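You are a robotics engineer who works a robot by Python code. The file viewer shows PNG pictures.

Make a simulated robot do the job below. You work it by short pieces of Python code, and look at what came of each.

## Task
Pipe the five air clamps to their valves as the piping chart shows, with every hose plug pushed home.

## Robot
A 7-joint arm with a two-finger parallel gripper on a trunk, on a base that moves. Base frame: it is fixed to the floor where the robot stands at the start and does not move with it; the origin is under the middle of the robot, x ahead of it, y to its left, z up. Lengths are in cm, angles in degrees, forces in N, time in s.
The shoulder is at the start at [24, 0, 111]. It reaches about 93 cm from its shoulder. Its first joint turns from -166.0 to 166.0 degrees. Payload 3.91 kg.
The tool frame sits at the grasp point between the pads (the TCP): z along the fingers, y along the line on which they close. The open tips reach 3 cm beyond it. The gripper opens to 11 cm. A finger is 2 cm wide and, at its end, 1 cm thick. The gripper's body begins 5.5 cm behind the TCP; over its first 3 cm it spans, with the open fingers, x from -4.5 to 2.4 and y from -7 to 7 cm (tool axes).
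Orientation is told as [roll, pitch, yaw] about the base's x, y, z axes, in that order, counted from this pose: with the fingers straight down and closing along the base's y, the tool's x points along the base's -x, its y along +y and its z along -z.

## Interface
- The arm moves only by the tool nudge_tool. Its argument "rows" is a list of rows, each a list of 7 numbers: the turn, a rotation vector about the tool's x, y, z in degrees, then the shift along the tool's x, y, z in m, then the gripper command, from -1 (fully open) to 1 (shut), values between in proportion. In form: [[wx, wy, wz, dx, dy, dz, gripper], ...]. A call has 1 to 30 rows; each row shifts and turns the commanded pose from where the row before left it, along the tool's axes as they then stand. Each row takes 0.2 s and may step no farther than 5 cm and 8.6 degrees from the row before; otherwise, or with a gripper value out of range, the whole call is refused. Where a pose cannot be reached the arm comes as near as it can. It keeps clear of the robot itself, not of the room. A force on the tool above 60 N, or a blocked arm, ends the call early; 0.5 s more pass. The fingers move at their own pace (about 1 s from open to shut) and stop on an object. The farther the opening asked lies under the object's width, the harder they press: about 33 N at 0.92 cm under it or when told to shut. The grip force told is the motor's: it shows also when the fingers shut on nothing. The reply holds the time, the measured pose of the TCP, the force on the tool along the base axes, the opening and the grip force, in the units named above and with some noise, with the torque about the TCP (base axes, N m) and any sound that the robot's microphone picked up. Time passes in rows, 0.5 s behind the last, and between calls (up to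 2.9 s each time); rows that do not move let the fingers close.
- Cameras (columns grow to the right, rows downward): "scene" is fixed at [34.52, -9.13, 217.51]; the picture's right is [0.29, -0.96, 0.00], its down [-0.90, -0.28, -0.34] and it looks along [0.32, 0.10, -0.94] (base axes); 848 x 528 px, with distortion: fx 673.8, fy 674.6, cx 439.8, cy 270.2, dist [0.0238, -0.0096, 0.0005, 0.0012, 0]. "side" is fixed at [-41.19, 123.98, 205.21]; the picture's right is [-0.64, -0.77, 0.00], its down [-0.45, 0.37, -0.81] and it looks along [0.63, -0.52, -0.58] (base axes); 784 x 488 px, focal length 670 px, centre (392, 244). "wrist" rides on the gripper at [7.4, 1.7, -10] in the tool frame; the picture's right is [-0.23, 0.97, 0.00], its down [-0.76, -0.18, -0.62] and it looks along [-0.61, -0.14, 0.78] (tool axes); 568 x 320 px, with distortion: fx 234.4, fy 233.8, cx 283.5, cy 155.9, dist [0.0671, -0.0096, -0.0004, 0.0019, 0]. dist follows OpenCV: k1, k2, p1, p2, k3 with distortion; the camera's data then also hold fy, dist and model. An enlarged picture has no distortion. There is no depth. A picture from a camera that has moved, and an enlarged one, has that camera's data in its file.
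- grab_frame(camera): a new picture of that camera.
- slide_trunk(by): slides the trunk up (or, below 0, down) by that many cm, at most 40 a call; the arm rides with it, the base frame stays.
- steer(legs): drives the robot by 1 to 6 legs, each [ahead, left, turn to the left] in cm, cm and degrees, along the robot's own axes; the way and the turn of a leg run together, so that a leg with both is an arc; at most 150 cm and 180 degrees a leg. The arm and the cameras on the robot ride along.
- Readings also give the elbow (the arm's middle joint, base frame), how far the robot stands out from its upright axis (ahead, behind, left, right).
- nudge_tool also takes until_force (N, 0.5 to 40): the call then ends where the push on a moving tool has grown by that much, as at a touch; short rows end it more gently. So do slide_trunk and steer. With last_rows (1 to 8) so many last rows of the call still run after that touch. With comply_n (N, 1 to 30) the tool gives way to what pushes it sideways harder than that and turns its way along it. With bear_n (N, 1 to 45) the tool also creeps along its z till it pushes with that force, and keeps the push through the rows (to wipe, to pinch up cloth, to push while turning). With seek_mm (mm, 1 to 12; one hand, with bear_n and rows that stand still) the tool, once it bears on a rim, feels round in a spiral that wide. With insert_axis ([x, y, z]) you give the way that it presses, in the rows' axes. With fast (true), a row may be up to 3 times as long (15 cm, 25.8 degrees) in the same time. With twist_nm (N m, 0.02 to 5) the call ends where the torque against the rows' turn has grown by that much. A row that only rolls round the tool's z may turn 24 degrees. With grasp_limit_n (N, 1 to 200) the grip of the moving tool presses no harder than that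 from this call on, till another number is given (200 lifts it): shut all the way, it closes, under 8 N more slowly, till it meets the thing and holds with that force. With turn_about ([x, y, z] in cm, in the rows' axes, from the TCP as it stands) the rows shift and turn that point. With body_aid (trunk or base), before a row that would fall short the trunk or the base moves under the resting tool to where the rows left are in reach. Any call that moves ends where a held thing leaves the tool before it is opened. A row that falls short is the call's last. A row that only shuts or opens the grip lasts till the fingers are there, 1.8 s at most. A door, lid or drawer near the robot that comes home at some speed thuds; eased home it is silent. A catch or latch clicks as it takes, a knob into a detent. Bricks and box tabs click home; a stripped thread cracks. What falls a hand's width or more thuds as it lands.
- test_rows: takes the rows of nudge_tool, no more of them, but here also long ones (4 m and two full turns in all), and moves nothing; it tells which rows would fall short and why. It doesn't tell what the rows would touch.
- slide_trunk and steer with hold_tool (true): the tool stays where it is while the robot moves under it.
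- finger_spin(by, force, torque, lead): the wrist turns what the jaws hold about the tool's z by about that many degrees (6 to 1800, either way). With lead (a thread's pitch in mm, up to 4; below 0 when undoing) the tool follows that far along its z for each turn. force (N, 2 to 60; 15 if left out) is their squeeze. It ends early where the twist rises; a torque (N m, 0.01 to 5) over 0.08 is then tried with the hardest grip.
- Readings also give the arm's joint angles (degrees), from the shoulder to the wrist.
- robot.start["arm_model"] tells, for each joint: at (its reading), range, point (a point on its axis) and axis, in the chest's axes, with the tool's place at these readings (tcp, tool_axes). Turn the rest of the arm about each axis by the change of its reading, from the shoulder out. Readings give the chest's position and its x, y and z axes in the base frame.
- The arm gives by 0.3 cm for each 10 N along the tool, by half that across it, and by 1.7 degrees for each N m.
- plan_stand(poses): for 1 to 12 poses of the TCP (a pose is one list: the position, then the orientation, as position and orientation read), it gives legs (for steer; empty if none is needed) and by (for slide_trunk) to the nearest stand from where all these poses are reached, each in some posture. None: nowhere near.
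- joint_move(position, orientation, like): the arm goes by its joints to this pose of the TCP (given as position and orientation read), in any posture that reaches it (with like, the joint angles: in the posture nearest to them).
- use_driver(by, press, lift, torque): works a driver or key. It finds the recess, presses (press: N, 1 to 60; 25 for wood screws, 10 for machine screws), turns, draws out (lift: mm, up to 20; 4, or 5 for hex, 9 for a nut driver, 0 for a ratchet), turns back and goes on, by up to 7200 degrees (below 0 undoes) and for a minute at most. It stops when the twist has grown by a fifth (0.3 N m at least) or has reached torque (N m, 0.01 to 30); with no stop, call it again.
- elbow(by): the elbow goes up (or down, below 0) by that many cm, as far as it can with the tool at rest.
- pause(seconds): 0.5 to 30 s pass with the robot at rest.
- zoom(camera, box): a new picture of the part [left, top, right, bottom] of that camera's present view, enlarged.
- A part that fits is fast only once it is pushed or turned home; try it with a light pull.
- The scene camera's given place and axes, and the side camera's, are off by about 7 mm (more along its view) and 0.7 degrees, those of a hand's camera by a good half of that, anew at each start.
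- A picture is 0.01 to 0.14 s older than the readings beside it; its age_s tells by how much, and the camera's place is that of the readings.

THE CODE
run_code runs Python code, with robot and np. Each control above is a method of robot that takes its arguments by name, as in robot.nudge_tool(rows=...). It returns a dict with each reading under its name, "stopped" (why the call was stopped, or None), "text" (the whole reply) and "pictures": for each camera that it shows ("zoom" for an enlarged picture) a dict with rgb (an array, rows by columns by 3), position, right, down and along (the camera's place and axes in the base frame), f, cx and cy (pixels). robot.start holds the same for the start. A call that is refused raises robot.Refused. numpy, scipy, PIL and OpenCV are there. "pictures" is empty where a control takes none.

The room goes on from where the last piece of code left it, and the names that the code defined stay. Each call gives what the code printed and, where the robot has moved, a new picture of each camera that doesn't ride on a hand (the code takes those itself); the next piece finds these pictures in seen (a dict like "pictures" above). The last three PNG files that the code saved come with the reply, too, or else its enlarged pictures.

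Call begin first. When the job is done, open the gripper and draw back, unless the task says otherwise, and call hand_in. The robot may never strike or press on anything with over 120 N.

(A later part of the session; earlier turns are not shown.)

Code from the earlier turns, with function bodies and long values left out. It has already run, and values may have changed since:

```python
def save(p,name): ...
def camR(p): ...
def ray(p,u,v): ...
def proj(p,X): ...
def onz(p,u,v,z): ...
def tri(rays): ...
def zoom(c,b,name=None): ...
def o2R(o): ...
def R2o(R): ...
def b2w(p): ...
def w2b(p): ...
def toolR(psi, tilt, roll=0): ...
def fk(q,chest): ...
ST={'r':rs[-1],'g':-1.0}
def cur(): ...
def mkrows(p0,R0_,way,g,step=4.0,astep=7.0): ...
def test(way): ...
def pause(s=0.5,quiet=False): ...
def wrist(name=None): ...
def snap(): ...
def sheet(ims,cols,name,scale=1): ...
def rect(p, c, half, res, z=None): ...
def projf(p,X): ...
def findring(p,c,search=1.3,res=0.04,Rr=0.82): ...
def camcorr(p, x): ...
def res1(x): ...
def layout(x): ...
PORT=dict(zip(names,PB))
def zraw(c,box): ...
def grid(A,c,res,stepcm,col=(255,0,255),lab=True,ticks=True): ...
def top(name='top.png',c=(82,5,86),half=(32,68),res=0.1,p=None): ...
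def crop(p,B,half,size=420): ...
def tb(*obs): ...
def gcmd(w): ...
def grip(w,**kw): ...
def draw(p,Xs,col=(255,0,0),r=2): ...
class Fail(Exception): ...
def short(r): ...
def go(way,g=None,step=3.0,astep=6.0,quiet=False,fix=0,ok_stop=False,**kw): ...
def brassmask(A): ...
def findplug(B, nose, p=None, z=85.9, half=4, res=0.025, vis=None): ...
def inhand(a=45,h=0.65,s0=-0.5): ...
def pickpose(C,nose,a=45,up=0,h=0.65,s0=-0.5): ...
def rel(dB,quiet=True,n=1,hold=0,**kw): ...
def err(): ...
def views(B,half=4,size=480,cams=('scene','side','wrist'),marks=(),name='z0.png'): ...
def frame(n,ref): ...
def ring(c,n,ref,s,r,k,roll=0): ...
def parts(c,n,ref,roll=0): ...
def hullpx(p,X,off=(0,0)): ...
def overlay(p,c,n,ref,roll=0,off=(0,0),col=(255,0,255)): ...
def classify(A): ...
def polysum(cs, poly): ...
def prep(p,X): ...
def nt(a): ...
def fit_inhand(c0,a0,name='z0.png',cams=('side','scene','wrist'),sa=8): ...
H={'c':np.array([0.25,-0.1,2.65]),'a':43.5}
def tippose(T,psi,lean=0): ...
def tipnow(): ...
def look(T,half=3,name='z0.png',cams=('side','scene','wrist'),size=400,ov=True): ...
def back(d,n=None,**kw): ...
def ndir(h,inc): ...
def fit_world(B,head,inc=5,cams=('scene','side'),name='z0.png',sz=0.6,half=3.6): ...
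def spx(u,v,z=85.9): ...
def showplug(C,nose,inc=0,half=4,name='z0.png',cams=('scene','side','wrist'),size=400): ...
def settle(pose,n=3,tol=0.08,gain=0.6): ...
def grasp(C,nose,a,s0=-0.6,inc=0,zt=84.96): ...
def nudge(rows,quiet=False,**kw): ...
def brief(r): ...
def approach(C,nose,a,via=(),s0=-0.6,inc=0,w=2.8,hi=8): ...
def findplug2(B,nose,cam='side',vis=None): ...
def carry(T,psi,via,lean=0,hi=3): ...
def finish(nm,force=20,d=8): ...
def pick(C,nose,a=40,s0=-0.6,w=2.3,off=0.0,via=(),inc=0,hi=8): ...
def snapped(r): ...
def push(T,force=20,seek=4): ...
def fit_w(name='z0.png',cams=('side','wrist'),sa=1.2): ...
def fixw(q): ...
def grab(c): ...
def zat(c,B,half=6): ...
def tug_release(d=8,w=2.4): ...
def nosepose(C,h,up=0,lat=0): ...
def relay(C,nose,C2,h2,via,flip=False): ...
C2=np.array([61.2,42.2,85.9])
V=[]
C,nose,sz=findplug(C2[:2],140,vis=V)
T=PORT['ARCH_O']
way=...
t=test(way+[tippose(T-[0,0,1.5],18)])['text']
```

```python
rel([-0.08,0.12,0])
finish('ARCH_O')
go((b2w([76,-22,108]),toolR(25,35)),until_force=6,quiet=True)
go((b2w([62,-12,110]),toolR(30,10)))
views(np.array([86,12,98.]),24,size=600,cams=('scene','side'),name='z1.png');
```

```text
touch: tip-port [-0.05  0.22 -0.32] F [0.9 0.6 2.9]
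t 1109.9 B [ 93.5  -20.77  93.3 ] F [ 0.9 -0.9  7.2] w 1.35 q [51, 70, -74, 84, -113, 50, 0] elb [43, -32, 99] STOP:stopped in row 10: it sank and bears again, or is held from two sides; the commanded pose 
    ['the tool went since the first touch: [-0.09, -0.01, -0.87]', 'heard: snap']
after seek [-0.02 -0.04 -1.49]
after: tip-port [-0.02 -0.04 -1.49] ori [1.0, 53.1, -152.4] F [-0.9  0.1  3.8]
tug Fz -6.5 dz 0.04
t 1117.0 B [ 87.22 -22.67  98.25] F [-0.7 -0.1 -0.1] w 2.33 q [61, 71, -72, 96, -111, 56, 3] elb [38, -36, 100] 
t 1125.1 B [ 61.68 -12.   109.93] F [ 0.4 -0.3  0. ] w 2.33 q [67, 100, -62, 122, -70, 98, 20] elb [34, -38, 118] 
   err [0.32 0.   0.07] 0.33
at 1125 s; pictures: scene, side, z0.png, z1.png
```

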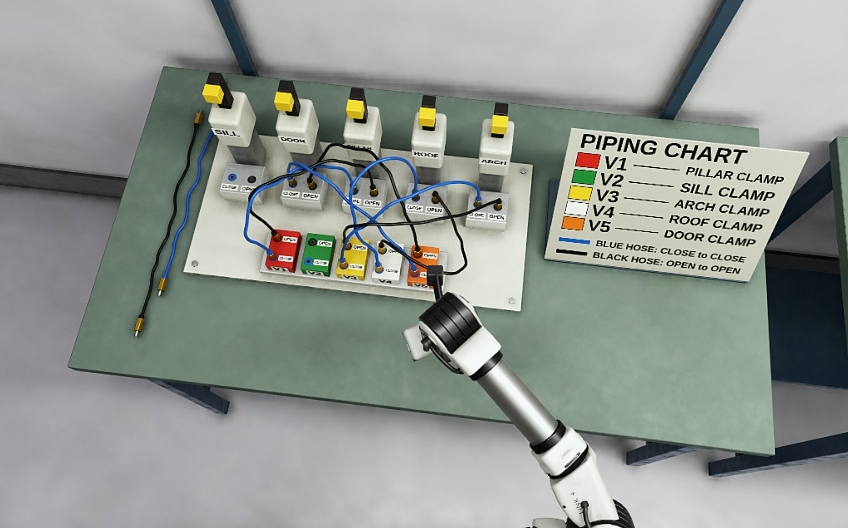

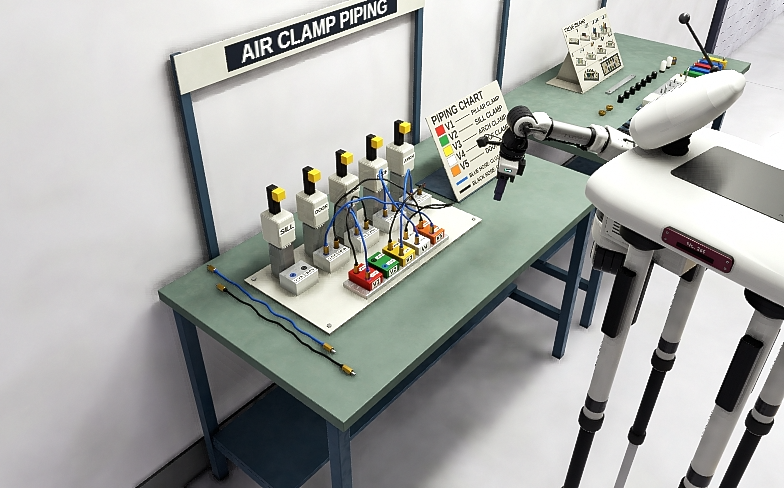

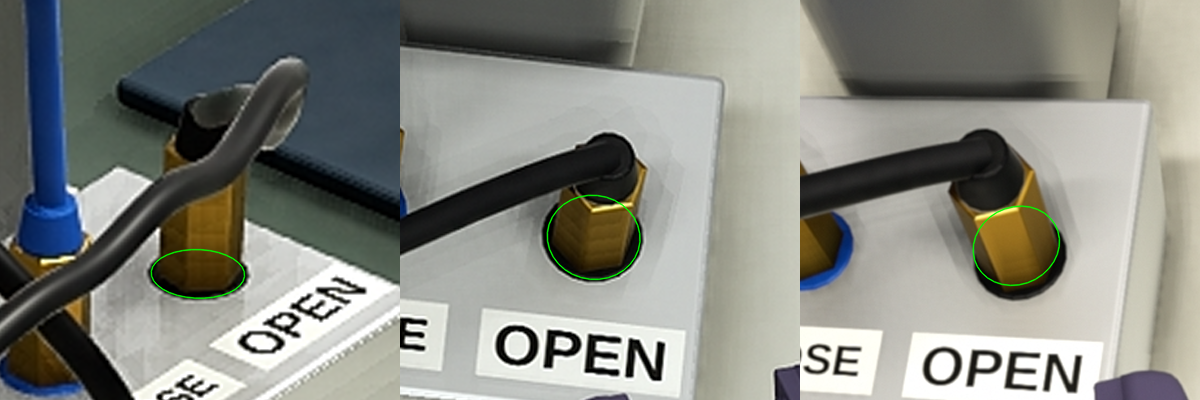

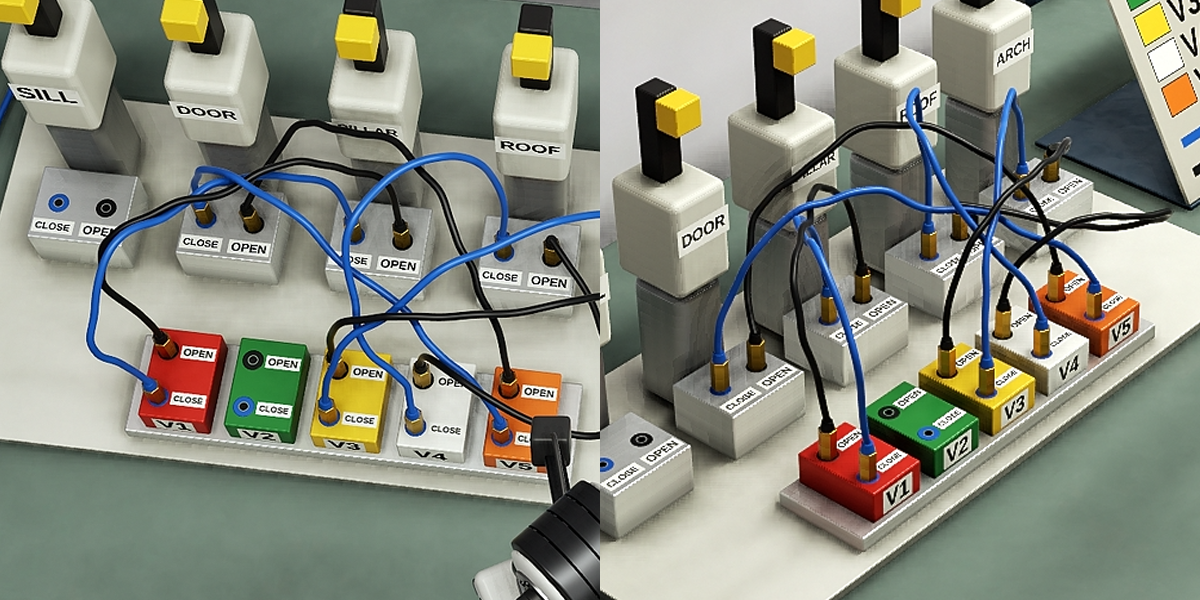

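```python
go((b2w([62,0,112]),toolR(10,10)),quiet=True)
d=b2w([2,16,0]);r=robot.steer(legs=[[float(d[0]),float(d[1]),0.0]]);ST['r']=r;brief(r);print(r['robot x, y, heading'],r['chest position'])
def portcheck(nms):
    pause(quiet=True);w=grab('wrist');out=[]
    for nm in nms:
        f=findring(w,PORT[nm],search=1.0)
        if f: print(nm,'seen - model',(f['B']-PORT[nm])[:2],'score',round(f['s'],2),'rad',round(f['rad'],2))
    return w
go((b2w([72,16.6,101]),toolR(0,50)),until_force=6);w1=portcheck(['V2_C','V2_O'])
go([(b2w([68,36,106]),toolR(-20,45)),(b2w([87,40,104]),toolR(-30,50))],until_force=6);w2=portcheck(['SILL_C','SILL_O'])
sheet([w1['rgb'],w2['rgb']],2,'z0.png')
```

```text
t 1128.6 B [ 63.84  16.09 112.21] F [-0.2  0.  -0.3] w 2.33 q [53, 113, -65, 121, -65, 92, 55] elb [43, -16, 126] 
[-1.23, 16.05, 0.2] [13.22, 16.01, 110.34]
t 1134.5 B [ 71.93  16.49 100.7 ] F [0.2 0.5 0.7] w 2.33 q [52, 101, -87, 140, -131, 76, 87] elb [45, -18, 118] 
   err [0.07 0.11 0.3 ] 0.24
V2_C seen - model [-0.11 -0.11] score 0.94 rad 0.9
V2_O seen - model [-0.13 -0.09] score 0.97 rad 0.85
t 1151.5 B [ 87.15  39.93 104.19] F [ 0.1 -0.1 -0.3] w 2.33 q [-8, 105, -98, 78, -122, 98, 103] elb [61, 14, 119] 
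   err [-0.15  0.07 -0.19] 0.36
SILL_C seen - model [0.17 0.02] score 0.98 rad 0.85
SILL_O seen - model [ 0.17 -0.  ] score 0.99 rad 0.83
at 1152 s; pictures: scene, side, z0.png
```

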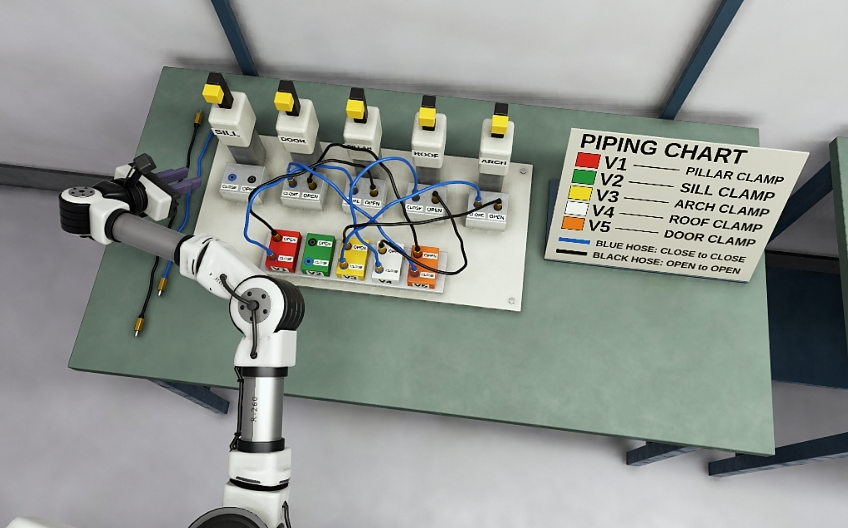

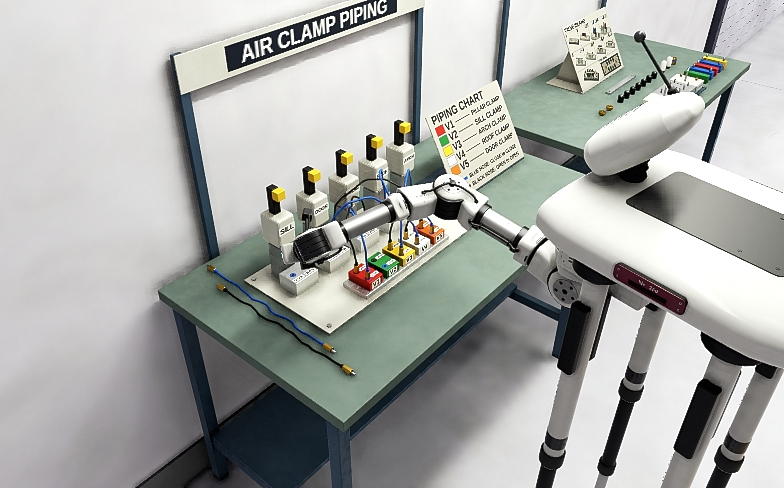

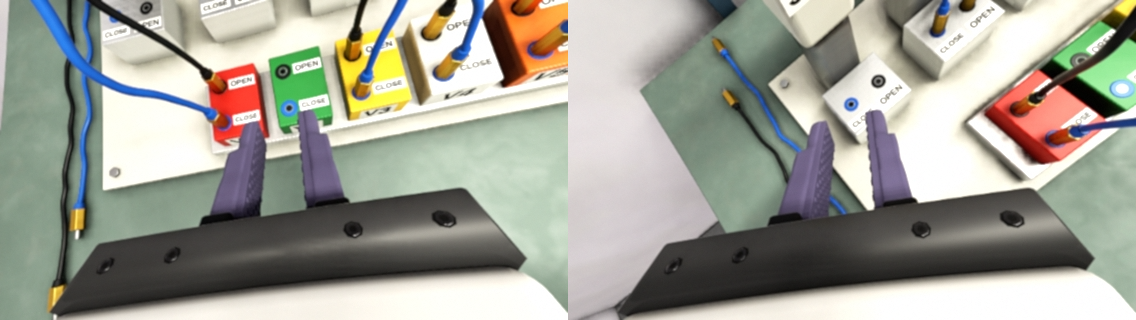

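```python
for k in ('V2_C','V2_O'): PORT[k]=PORT[k]+[-0.08,-0.07,0]
for k in ('SILL_C','SILL_O'): PORT[k]=PORT[k]+[0.12,0,0]
V=[];C,nose,sz=findplug([63,49],180,vis=V);print(C,nose,sz)
CB5,nB5,sz=findplug([72,46.6],180,vis=V);print(CB5,nB5,sz)
via=[(b2w([70,46,108]),toolR(-15,20)),(b2w([62,49,104]),toolR(0,-15))]
drag=[(b2w([58,50,106]),toolR(0,-30)),(b2w([50,51,122]),toolR(0,0)),(b2w([46,50,126]),toolR(5,5))]
t=test(via+[pickpose(C,nose,38)]+drag)['text'];print(t)
if 'every row' in t:
    pick(C,nose,38,s0=-0.7,w=2.4,via=via)
    go(drag,step=2,until_force=5);pause(1,quiet=True)
```

```text
[63.   48.97 85.9 ] 180.0 (np.float64(1.48), np.float64(2.77))
[71.92 46.63 85.9 ] 179.0 (np.float64(1.49), np.float64(2.75))
every row is in reach
t 1158.1 B [64.35 49.01 89.54] F [-0.8 -0.2 -0.4] w 2.33 q [-12, 84, -90, 68, -60, 100, 72] elb [61, 17, 108] 
   err [ 0.4  -0.05 -0.11] 0.27
settle [-0.06 -0.04  0.11]
corner z 85.01 stopped
t 1162.8 B [64.88 49.1  88.12] F [-0.1 -0.1  0.1] w 1.36 q [-12, 83, -91, 66, -61, 100, 71] elb [61, 17, 107] 
nominal in hand {'c': array([-0.03, -0.1 ,  2.9 ]), 'a': 38}
t 1181.2 B [ 46.41  49.91 126.18] F [-0.3  0.9  0.3] w 1.36 q [-15, 124, -66, 92, -58, 110, 104] elb [54, 18, 133] 
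   err [-0.41  0.09 -0.18] 0.14
at 1182 s; pictures: scene, side, 1101_zoom.png, 1102_zoom.png
```

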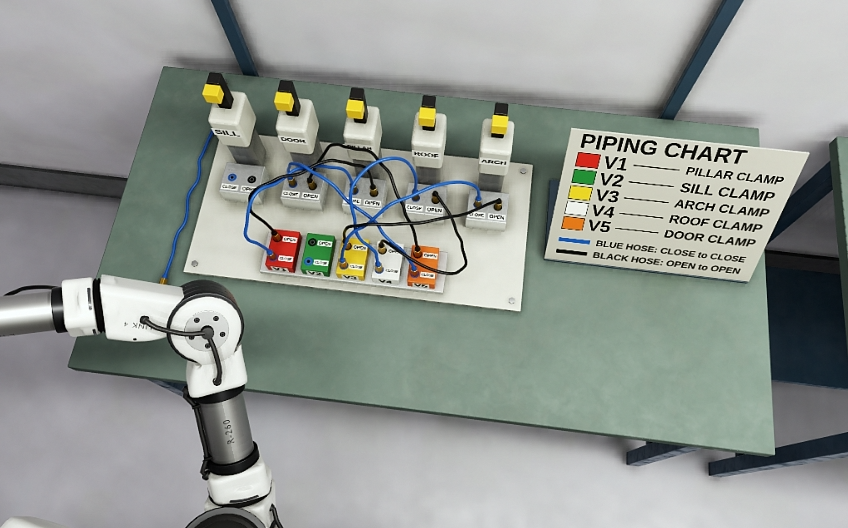

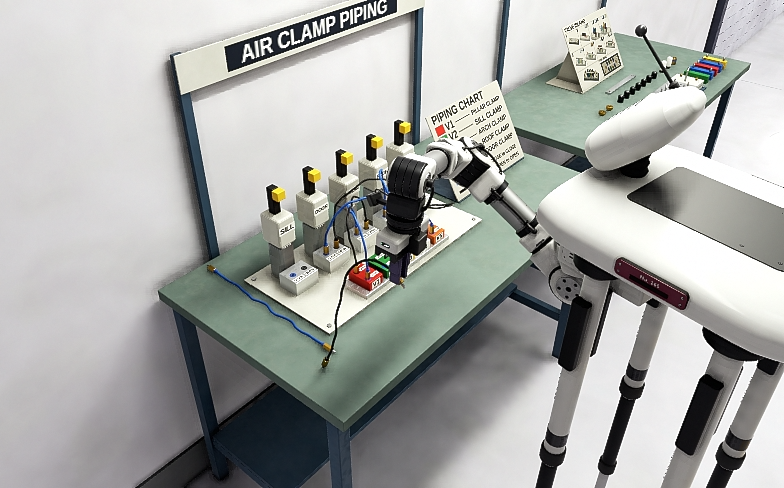

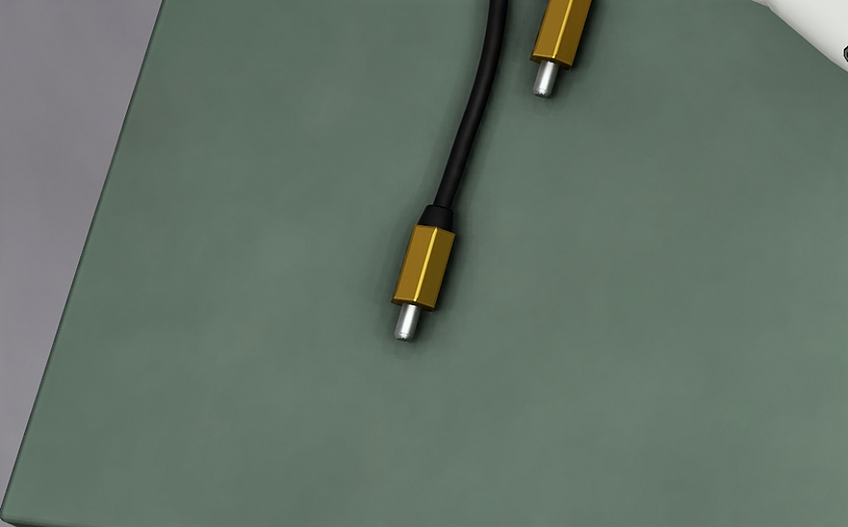

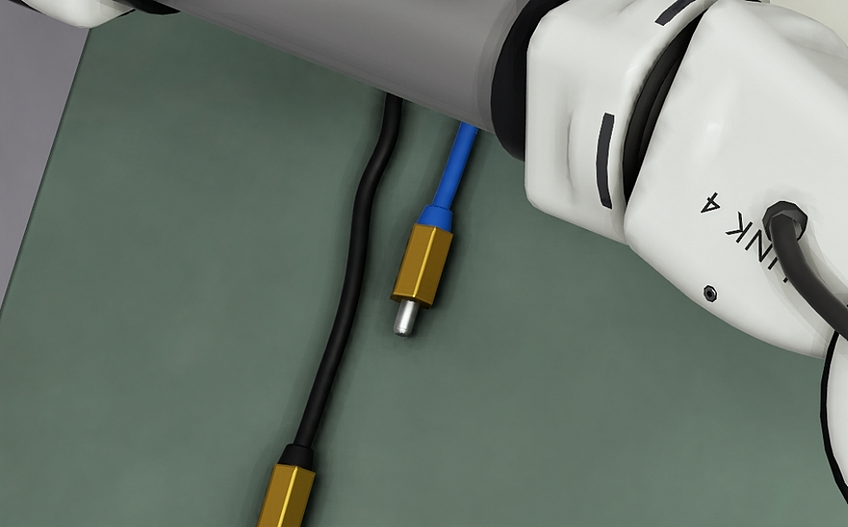

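```python
way=[(b2w([47,38,123]),toolR(35,5)),(b2w([55,22,112]),toolR(60,5)),tippose([66,15,100],65,-15),tippose([71,16,96],45)]
t=test(way)['text'];print(t)
if 'every row' in t: go(way,step=2,until_force=5);pause(1,quiet=True)
c,a=fit_inhand(H['c'],H['a'],cams=('side','wrist'),name='z1.png',sa=3)
```

```text
every row is in reach
t 1205.1 B [ 69.27  14.42 100.44] F [ 0.2 -1.4 -0.2] w 1.36 q [68, 60, -73, 136, -106, 71, 5] elb [36, -19, 94] 
   err [ 0.18 -0.07 -0.13] 0.14
inhand c [ 0.03 -0.1   3.25] a 36.5 roll -16 offs [-0.95 -0.34] J -2.8
at 1206 s; pictures: scene, side, z1.png
```

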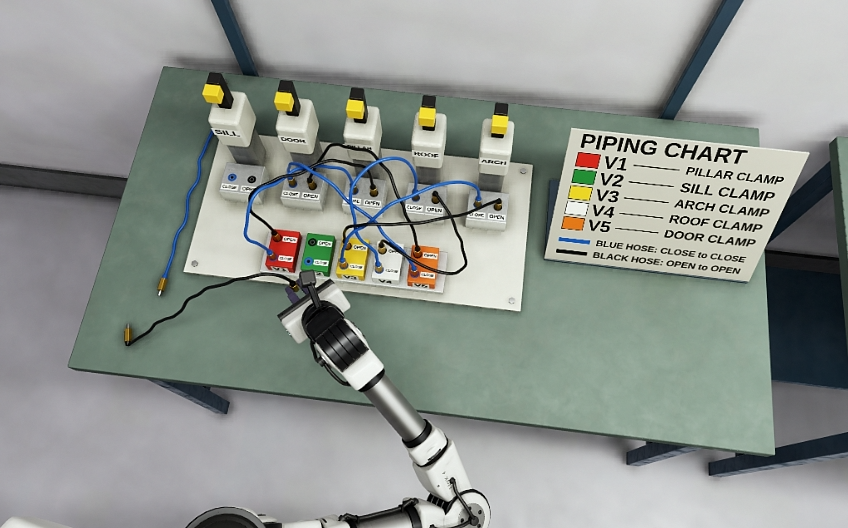

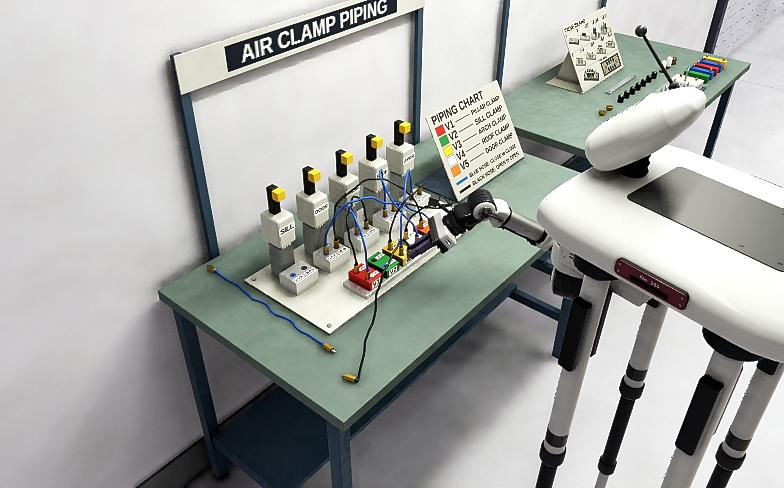

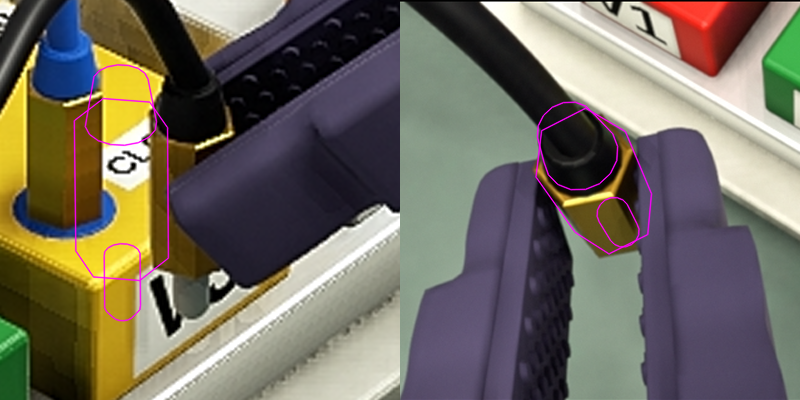

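```python
r=robot.elbow(by=22);ST['r']=r;brief(r);pause(quiet=True)
H['c'],H['a']=fit_w(cams=('wrist',),name='z1.png')
T=PORT['V2_O']
go([tippose([73,16.5,94],10),tippose([77,16.5,93],1)],step=1.5,until_force=5)
carry(T,1,[],hi=2);pause(quiet=True)
look(T,half=3.5)
```

```text
t 1207.8 B [ 69.42  14.37 100.47] F [-0.1 -1.1 -0.2] w 1.36 q [74, 96, -89, 136, -95, 35, 13] elb [33, -23, 115] 
inhand c [ 0.13 -0.02  2.91] a 37.0 d(m,y,n) [ 0.11  0.05 -0.12] roll -1 J -1.02
t 1211.6 B [74.46 16.42 96.89] F [ 0.1 -0.2  0.1] w 1.36 q [51, 84, -92, 137, -148, 80, 79] elb [46, -18, 108] 
   err [ 0.14 -0.01  0.25] 0.33
t 1213.8 B [80.84 16.36 95.42] F [-0.3 -0.1 -0.6] w 1.36 q [47, 82, -93, 126, -148, 73, 74] elb [48, -16, 107] 
   err [-0.1   0.08  0.05] 0.33
settle [0.03 0.07 0.03]
at 1216 s; pictures: scene, side, z1.png, z0.png
```

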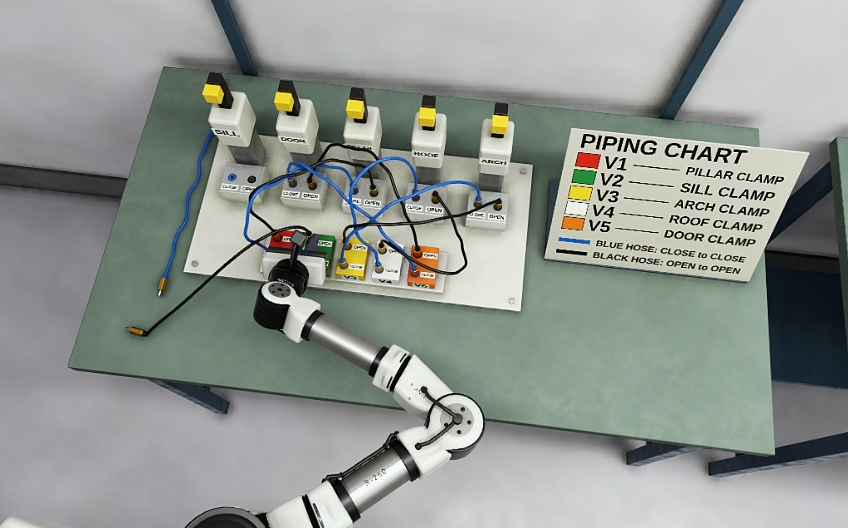

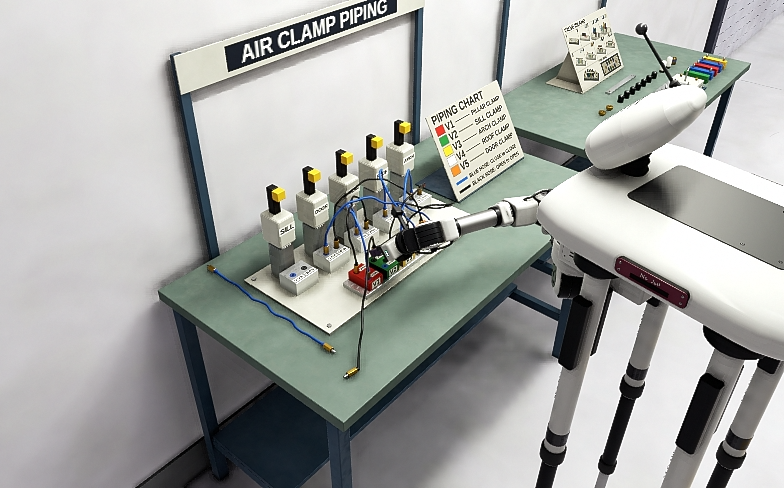

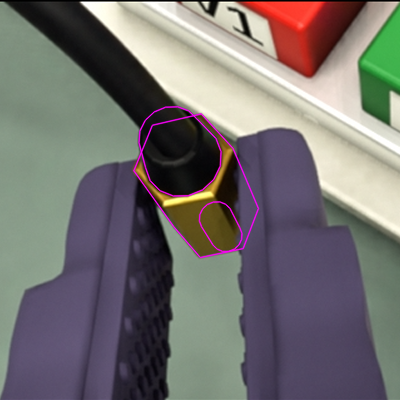

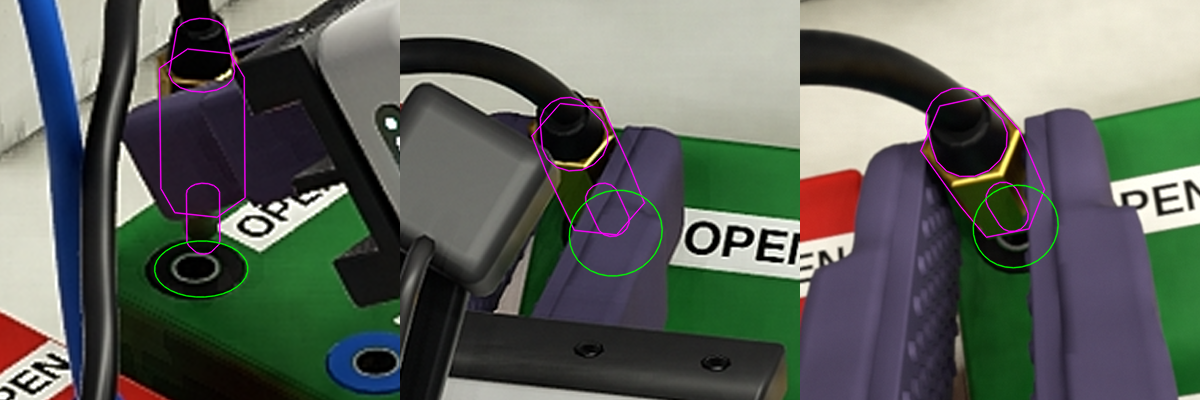

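```python
rel([0.02,0.08,0])
finish('V2_O')
go([(b2w([70,16,104]),toolR(0,40)),(b2w([62,8,108]),toolR(20,5))],until_force=6)
V=[];C,nose,sz=findplug(spx(137,331)[:2],80,vis=V);print(C,nose,sz)
top(c=(68,45,85.9),half=(14,17),res=0.05)
```

```text
touch: tip-port [ 0.16  0.15 -0.96] F [-2.1  2.4  1.3]
['heard: snap']
after: tip-port [ 0.11  0.17 -1.51] ori [-0.2, 54.2, -169.0] F [-2.1  0.1  4.9]
tug Fz -8.2 dz 0.11
t 1230.9 B [74.2  16.51 98.35] F [-1.2 -0.1  0.2] w 2.34 q [51, 83, -90, 138, -146, 82, 77] elb [46, -18, 108] 
t 1239.0 B [ 62.03   7.9  108.23] F [-0.3  0.2 -0.3] w 2.34 q [62, 100, -66, 126, -70, 99, 38] elb [39, -21, 119] 
   err [-0.03  0.1  -0.23] 0.22
[61.54 49.06 85.9 ] 80.75 (np.float64(1.48), np.float64(2.98))
at 1239 s; pictures: scene, side, z0.png, top.png
```

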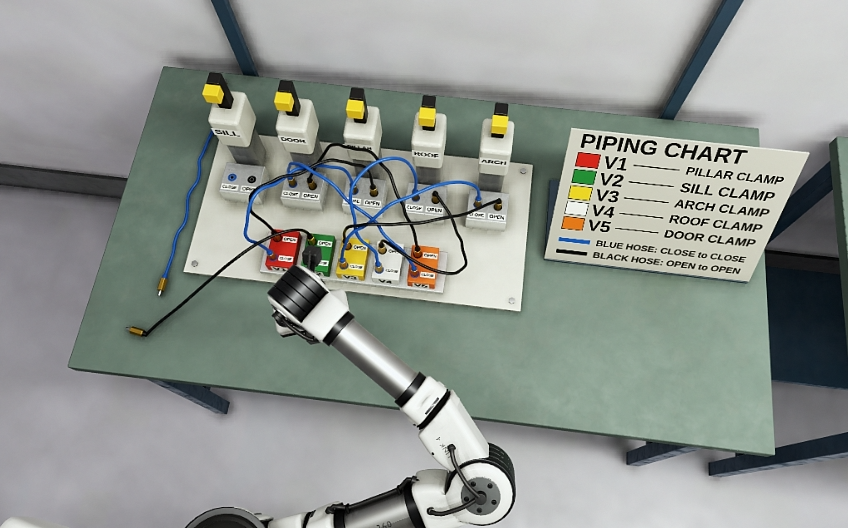

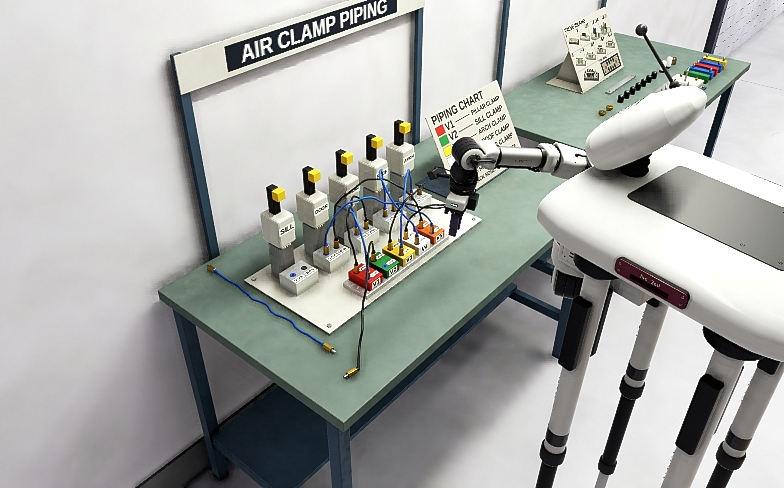

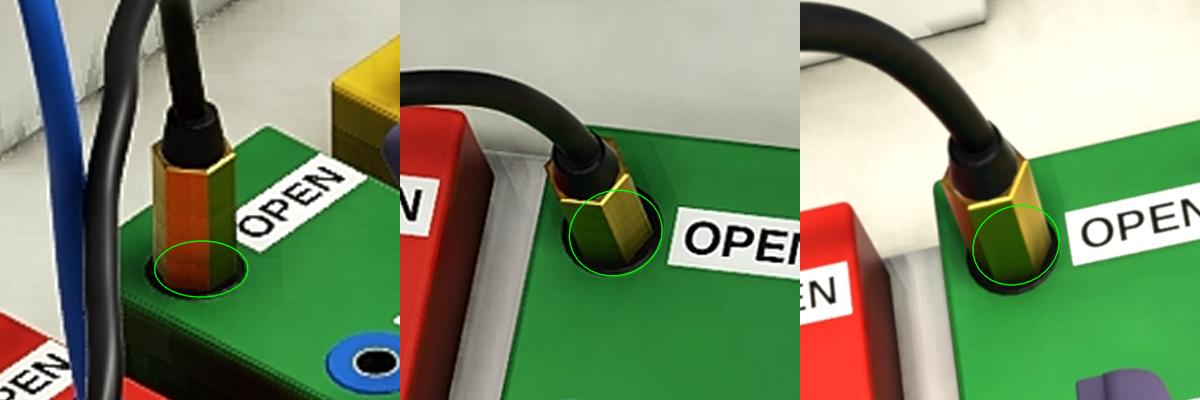

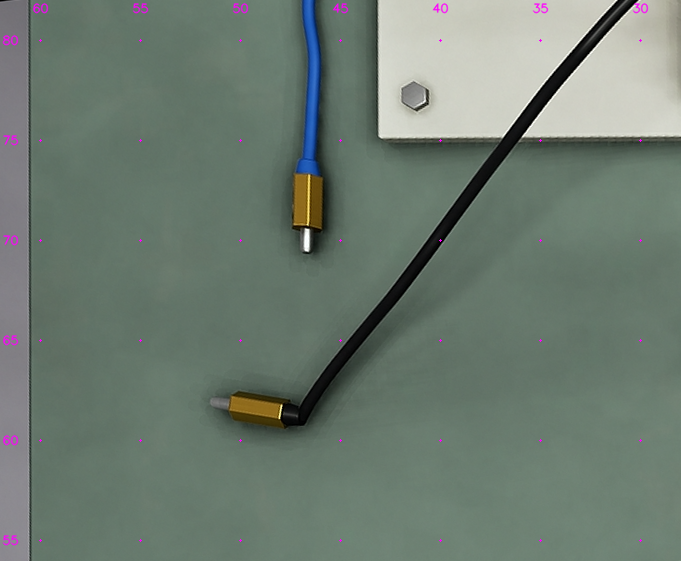

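```python
C_,n_,i_=fit_world(C,nose,name='z2.png',half=4.5)
T=PORT['SILL_O']
via=[(b2w([60,30,108]),toolR(-30,0)),(b2w([60,45,104]),toolR(-95,-20))]
H['c'],H['a']=np.array([0.1,-0.05,2.8]),40
lift=[(b2w([63,45,99]),toolR(-85,0)),tippose([66,40,100],-60,-20)]
over=[tippose([76,37,108],-55,-15),tippose([87,35,108],-45,-5),tippose([94,33,101],-40)]
t=test(via+[pickpose(C,nose,40)]+lift+over+[tippose(T-[0,0,1.5],-40)])['text'];print(t)
if 'every row' in t and abs(i_)<6:
    pick(C,nose,40,s0=-0.7,w=2.4,via=via)
    go(lift,step=2.5);pause(quiet=True)
    H['c'],H['a']=fit_w(cams=('wrist',),name='z1.png')
    go(over,step=2,until_force=6)
    views(np.array([87,26,101.]),16,size=500,cams=('scene','side'),name='z0.png');
```

```text
plug [61.47 48.86 86.12] head 80.4 inc 4.9 roll 2 J -6.78
would fall short: row 2, 3, 4 (row 2: joint 2, 7 at its end (1 is at the shoulder); short by 1.7 cm and 7.0 degrees; another posture of the arm reaches the last pose; with body_aid the robot looks for a place from which the rows are in reach)
at 1239 s; pictures: scene, side, z2.png
```

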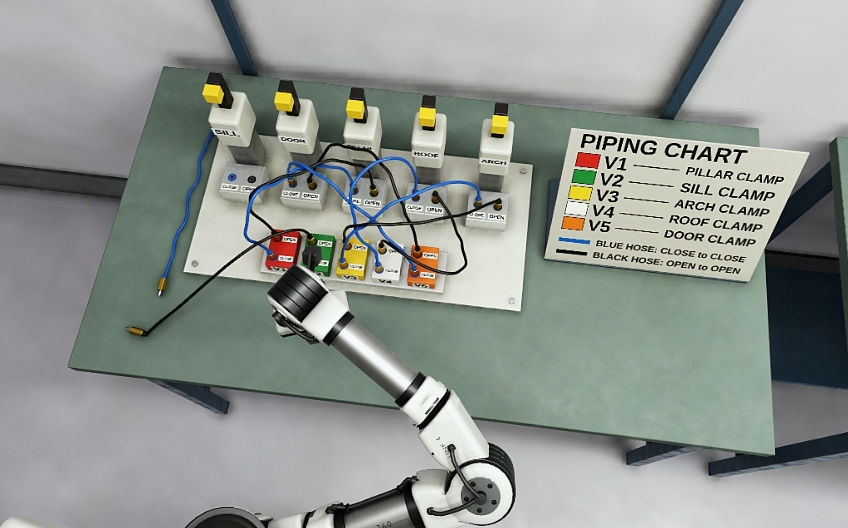

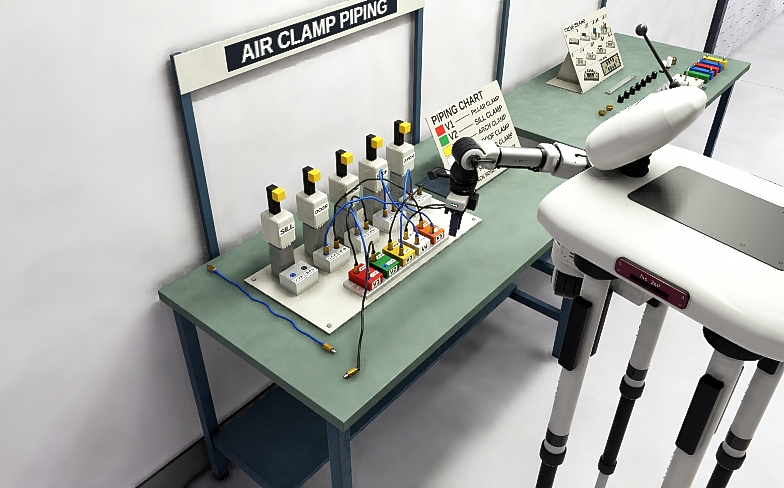

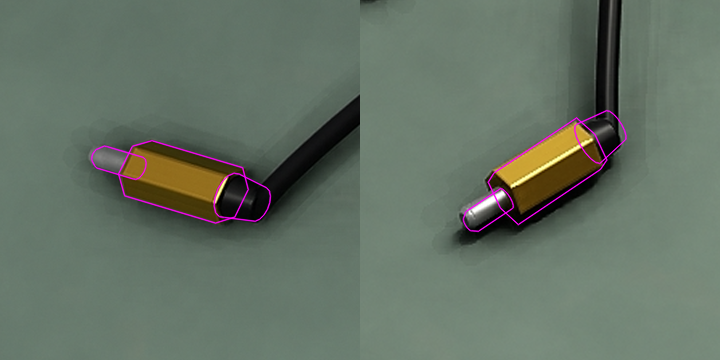

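```python
C2=np.array([61.0,50.2,85.9])
relay(C,nose,C2,135,[(b2w([60,30,108]),toolR(60,0)),(b2w([61,50,102]),toolR(80,0))])
go([(b2w([59,40,106]),toolR(70,0)),(b2w([60,18,108]),toolR(10,0))],quiet=True);pause(2,quiet=True)
V=[];C,nose,sz=findplug(C2[:2],135,vis=V);print(C,nose,sz);sheet(V,1,'z2.png')
via=[(b2w([60,46,104]),toolR(-45,-20))]
lift=[(b2w([63,46,99]),toolR(-48,0)),tippose([66,41,100],-50,-20)]
t=test(via+[pickpose(C,nose,40)]+lift+over+[tippose(T-[0,0,1.5],-40)])['text'];print(t)
if 'every row' in t and abs(nose-135)<12:
    pick(C,nose,40,s0=-0.7,w=2.5,via=via)
    go(lift,step=2.5);pause(quiet=True)
    H['c'],H['a']=fit_w(cams=('wrist',),name='z1.png')
    go(over,step=2,until_force=6)
    views(np.array([87,26,101.]),16,size=500,cams=('scene','side'),name='z0.png');
```

```text
[ 0.01  0.06 -0.07]
touch z 88.0
t 1250.7 B [61.93 51.4  88.  ] F [ 0.1 -0.2  0.2] w 0.46 q [-10, 93, -97, 95, -88, 82, 14] elb [62, 15, 113] 
t 1257.8 B [59.18 51.7  88.01] F [-0.2  0.2  0.5] w 0.46 q [-11, 93, -96, 99, -88, 83, -36] elb [61, 16, 112] STOP:stopped in row 16: the force on the tool changed by as much as was asked; the commanded po
t 1259.1 B [59.17 51.75 88.01] F [ 0.2 -0.1  0.1] w 1.55 q [-11, 93, -96, 99, -88, 84, -36] elb [61, 16, 112] 
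[60.74 50.19 85.9 ] 135.0 (np.float64(1.48), np.float64(2.76))
every row is in reach
t 1272.4 B [62.06 48.87 89.53] F [-0.8  0.   0.7] w 2.44 q [6, 88, -95, 95, -56, 65, 114] elb [61, 5, 108] 
   err [-0.    0.   -0.14] 0.0
settle [-0.    0.   -0.14]
corner z 85.05 stopped
t 1277.1 B [62.09 48.84 88.08] F [0.1 0.1 0.2] w 1.35 q [6, 87, -96, 95, -57, 64, 114] elb [61, 5, 108] 
nominal in hand {'c': array([ 0.03, -0.1 ,  2.68]), 'a': 40}
t 1283.0 B [ 65.53  41.44 104.67] F [-0.1 -0.1 -0.7] w 1.35 q [-7, 118, -96, 100, -81, 104, 142] elb [58, 13, 127] 
   err [0.02 0.01 0.05] 0.4
inhand c [ 0.27 -0.04  2.82] a 39.2 d(m,y,n) [ 0.27  0.03 -0.09] roll -1 J -0.88
t 1297.3 B [ 92.13  34.38 105.44] F [0.1 0.5 0.3] w 1.35 q [-11, 113, -114, 66, -108, 90, 104] elb [59, 15, 123] 
   err [ 0.15  0.   -0.22] 0.34
at 1297 s; pictures: scene, side, z2.png, z1.png, z0.png
```

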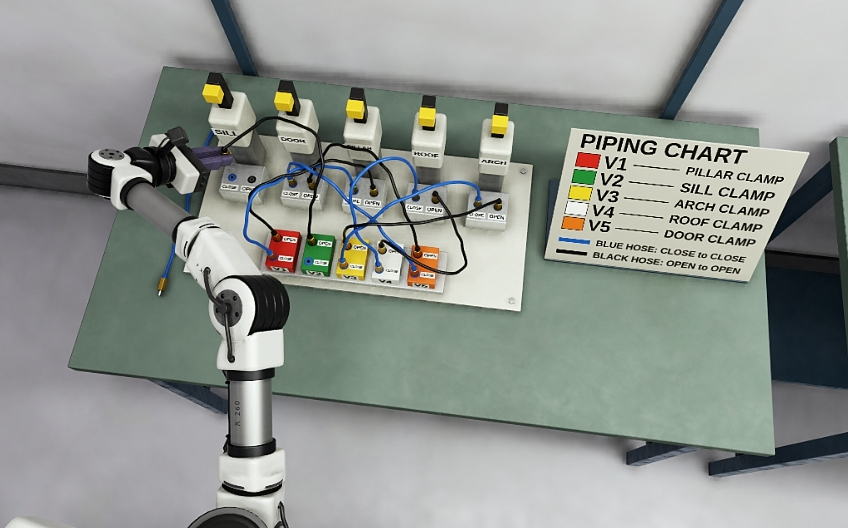

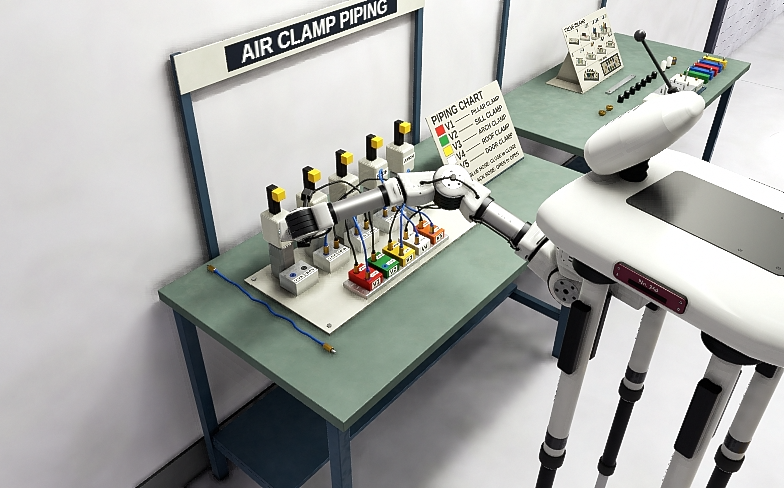

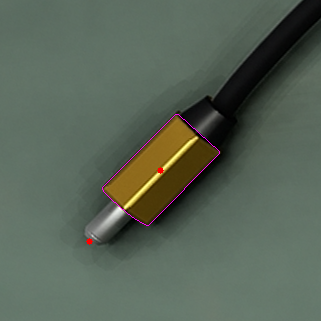

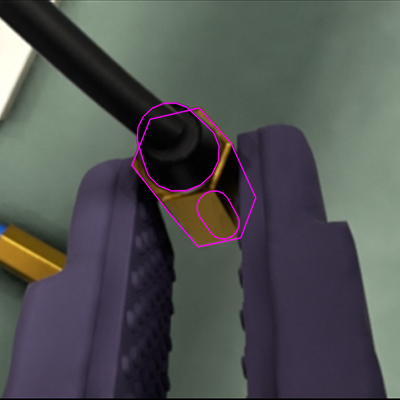

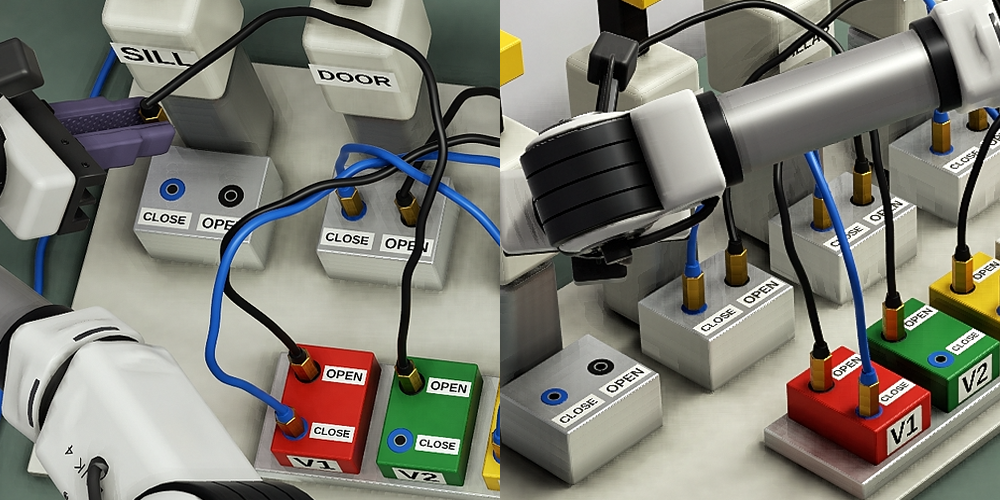

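```python
carry(T,-40,[]);pause(quiet=True)
look(T,half=3.5,cams=('scene','wrist'),size=450)
```

```text
t 1300.0 B [93.92 33.58 95.36] F [ 0.1 -0.1 -0.1] w 1.35 q [-11, 105, -118, 65, -114, 85, 110] elb [61, 16, 118] 
   err [-0.08 -0.12  0.04] 0.44
settle [0.09 0.01 0.09]
at 1302 s; pictures: scene, side, z0.png
```

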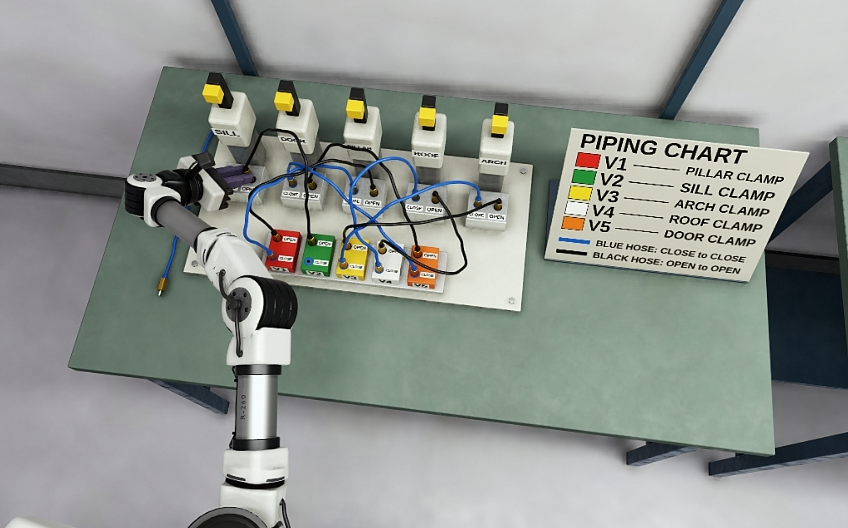

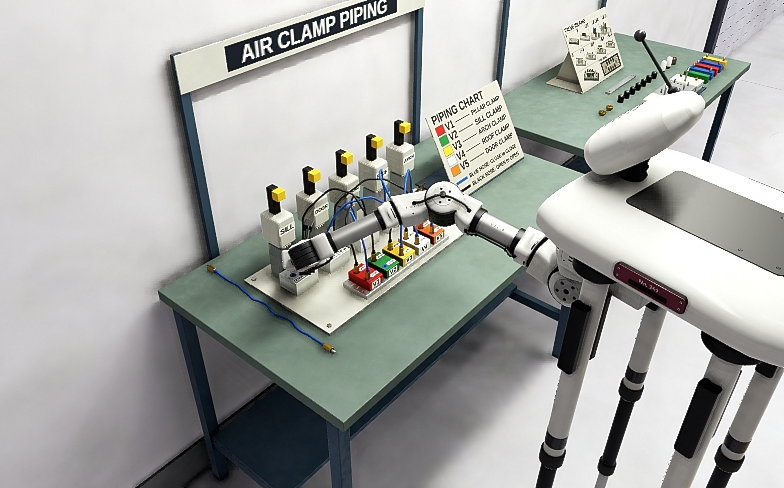

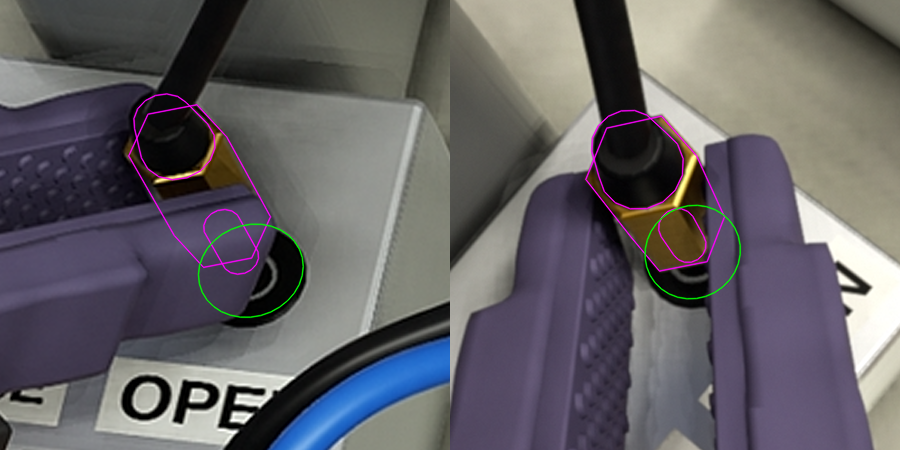

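```python
rel([-0.1,0.03,0])
finish('SILL_O',d=7)
go([(b2w([84,42,104]),toolR(-35,45)),(b2w([72,46,108]),toolR(-15,15))],until_force=6,quiet=True)
C,nose=CB5,nB5
via=[(b2w([69,47,104]),toolR(0,-15))]
drag=[(b2w([62,48,106]),toolR(0,-30)),(b2w([50,50,122]),toolR(0,0)),(b2w([46,49,126]),toolR(5,5))]
t=test(via+[pickpose(C,nose,36)]+drag)['text'];print(t)
if 'every row' in t:
    pick(C,nose,36,s0=-0.75,w=2.5,via=via)
    go(drag,step=2,until_force=5);pause(1,quiet=True)
```

```text
touch: tip-port [ 0.06 -0.05 -0.9 ] F [1.  0.2 2.1]
['heard: snap']
after: tip-port [ 0.05 -0.07 -1.5 ] ori [-1.1, 51.3, 149.2] F [ 1.7 -0.   3.4]
tug Fz -9.0 dz 0.05
t 1318.8 B [89.61 36.98 98.19] F [ 0.5 -0.1 -0.5] w 2.34 q [-12, 108, -116, 72, -112, 91, 113] elb [60, 16, 120] 
every row is in reach
t 1332.5 B [73.84 46.42 89.65] F [-0.6  0.1 -0.5] w 2.44 q [-18, 86, -92, 42, -62, 108, 56] elb [61, 21, 109] 
   err [-0.22  0.18 -0.19] 0.32
settle [ 0.01 -0.01  0.08]
corner z 84.9 stopped
t 1337.1 B [73.54 46.69 88.1 ] F [ 0.  -0.4 -0.2] w 1.35 q [-18, 85, -93, 43, -62, 106, 56] elb [60, 20, 108] 
nominal in hand {'c': array([-0.02, -0.1 ,  2.57]), 'a': 36}
t 1357.3 B [ 45.88  48.83 126.14] F [-0.3  0.8 -0.5] w 1.35 q [-14, 124, -63, 94, -57, 110, 106] elb [55, 17, 133] 
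   err [ 0.12  0.17 -0.14] 0.32
at 1359 s; pictures: scene, side, z0.png
```

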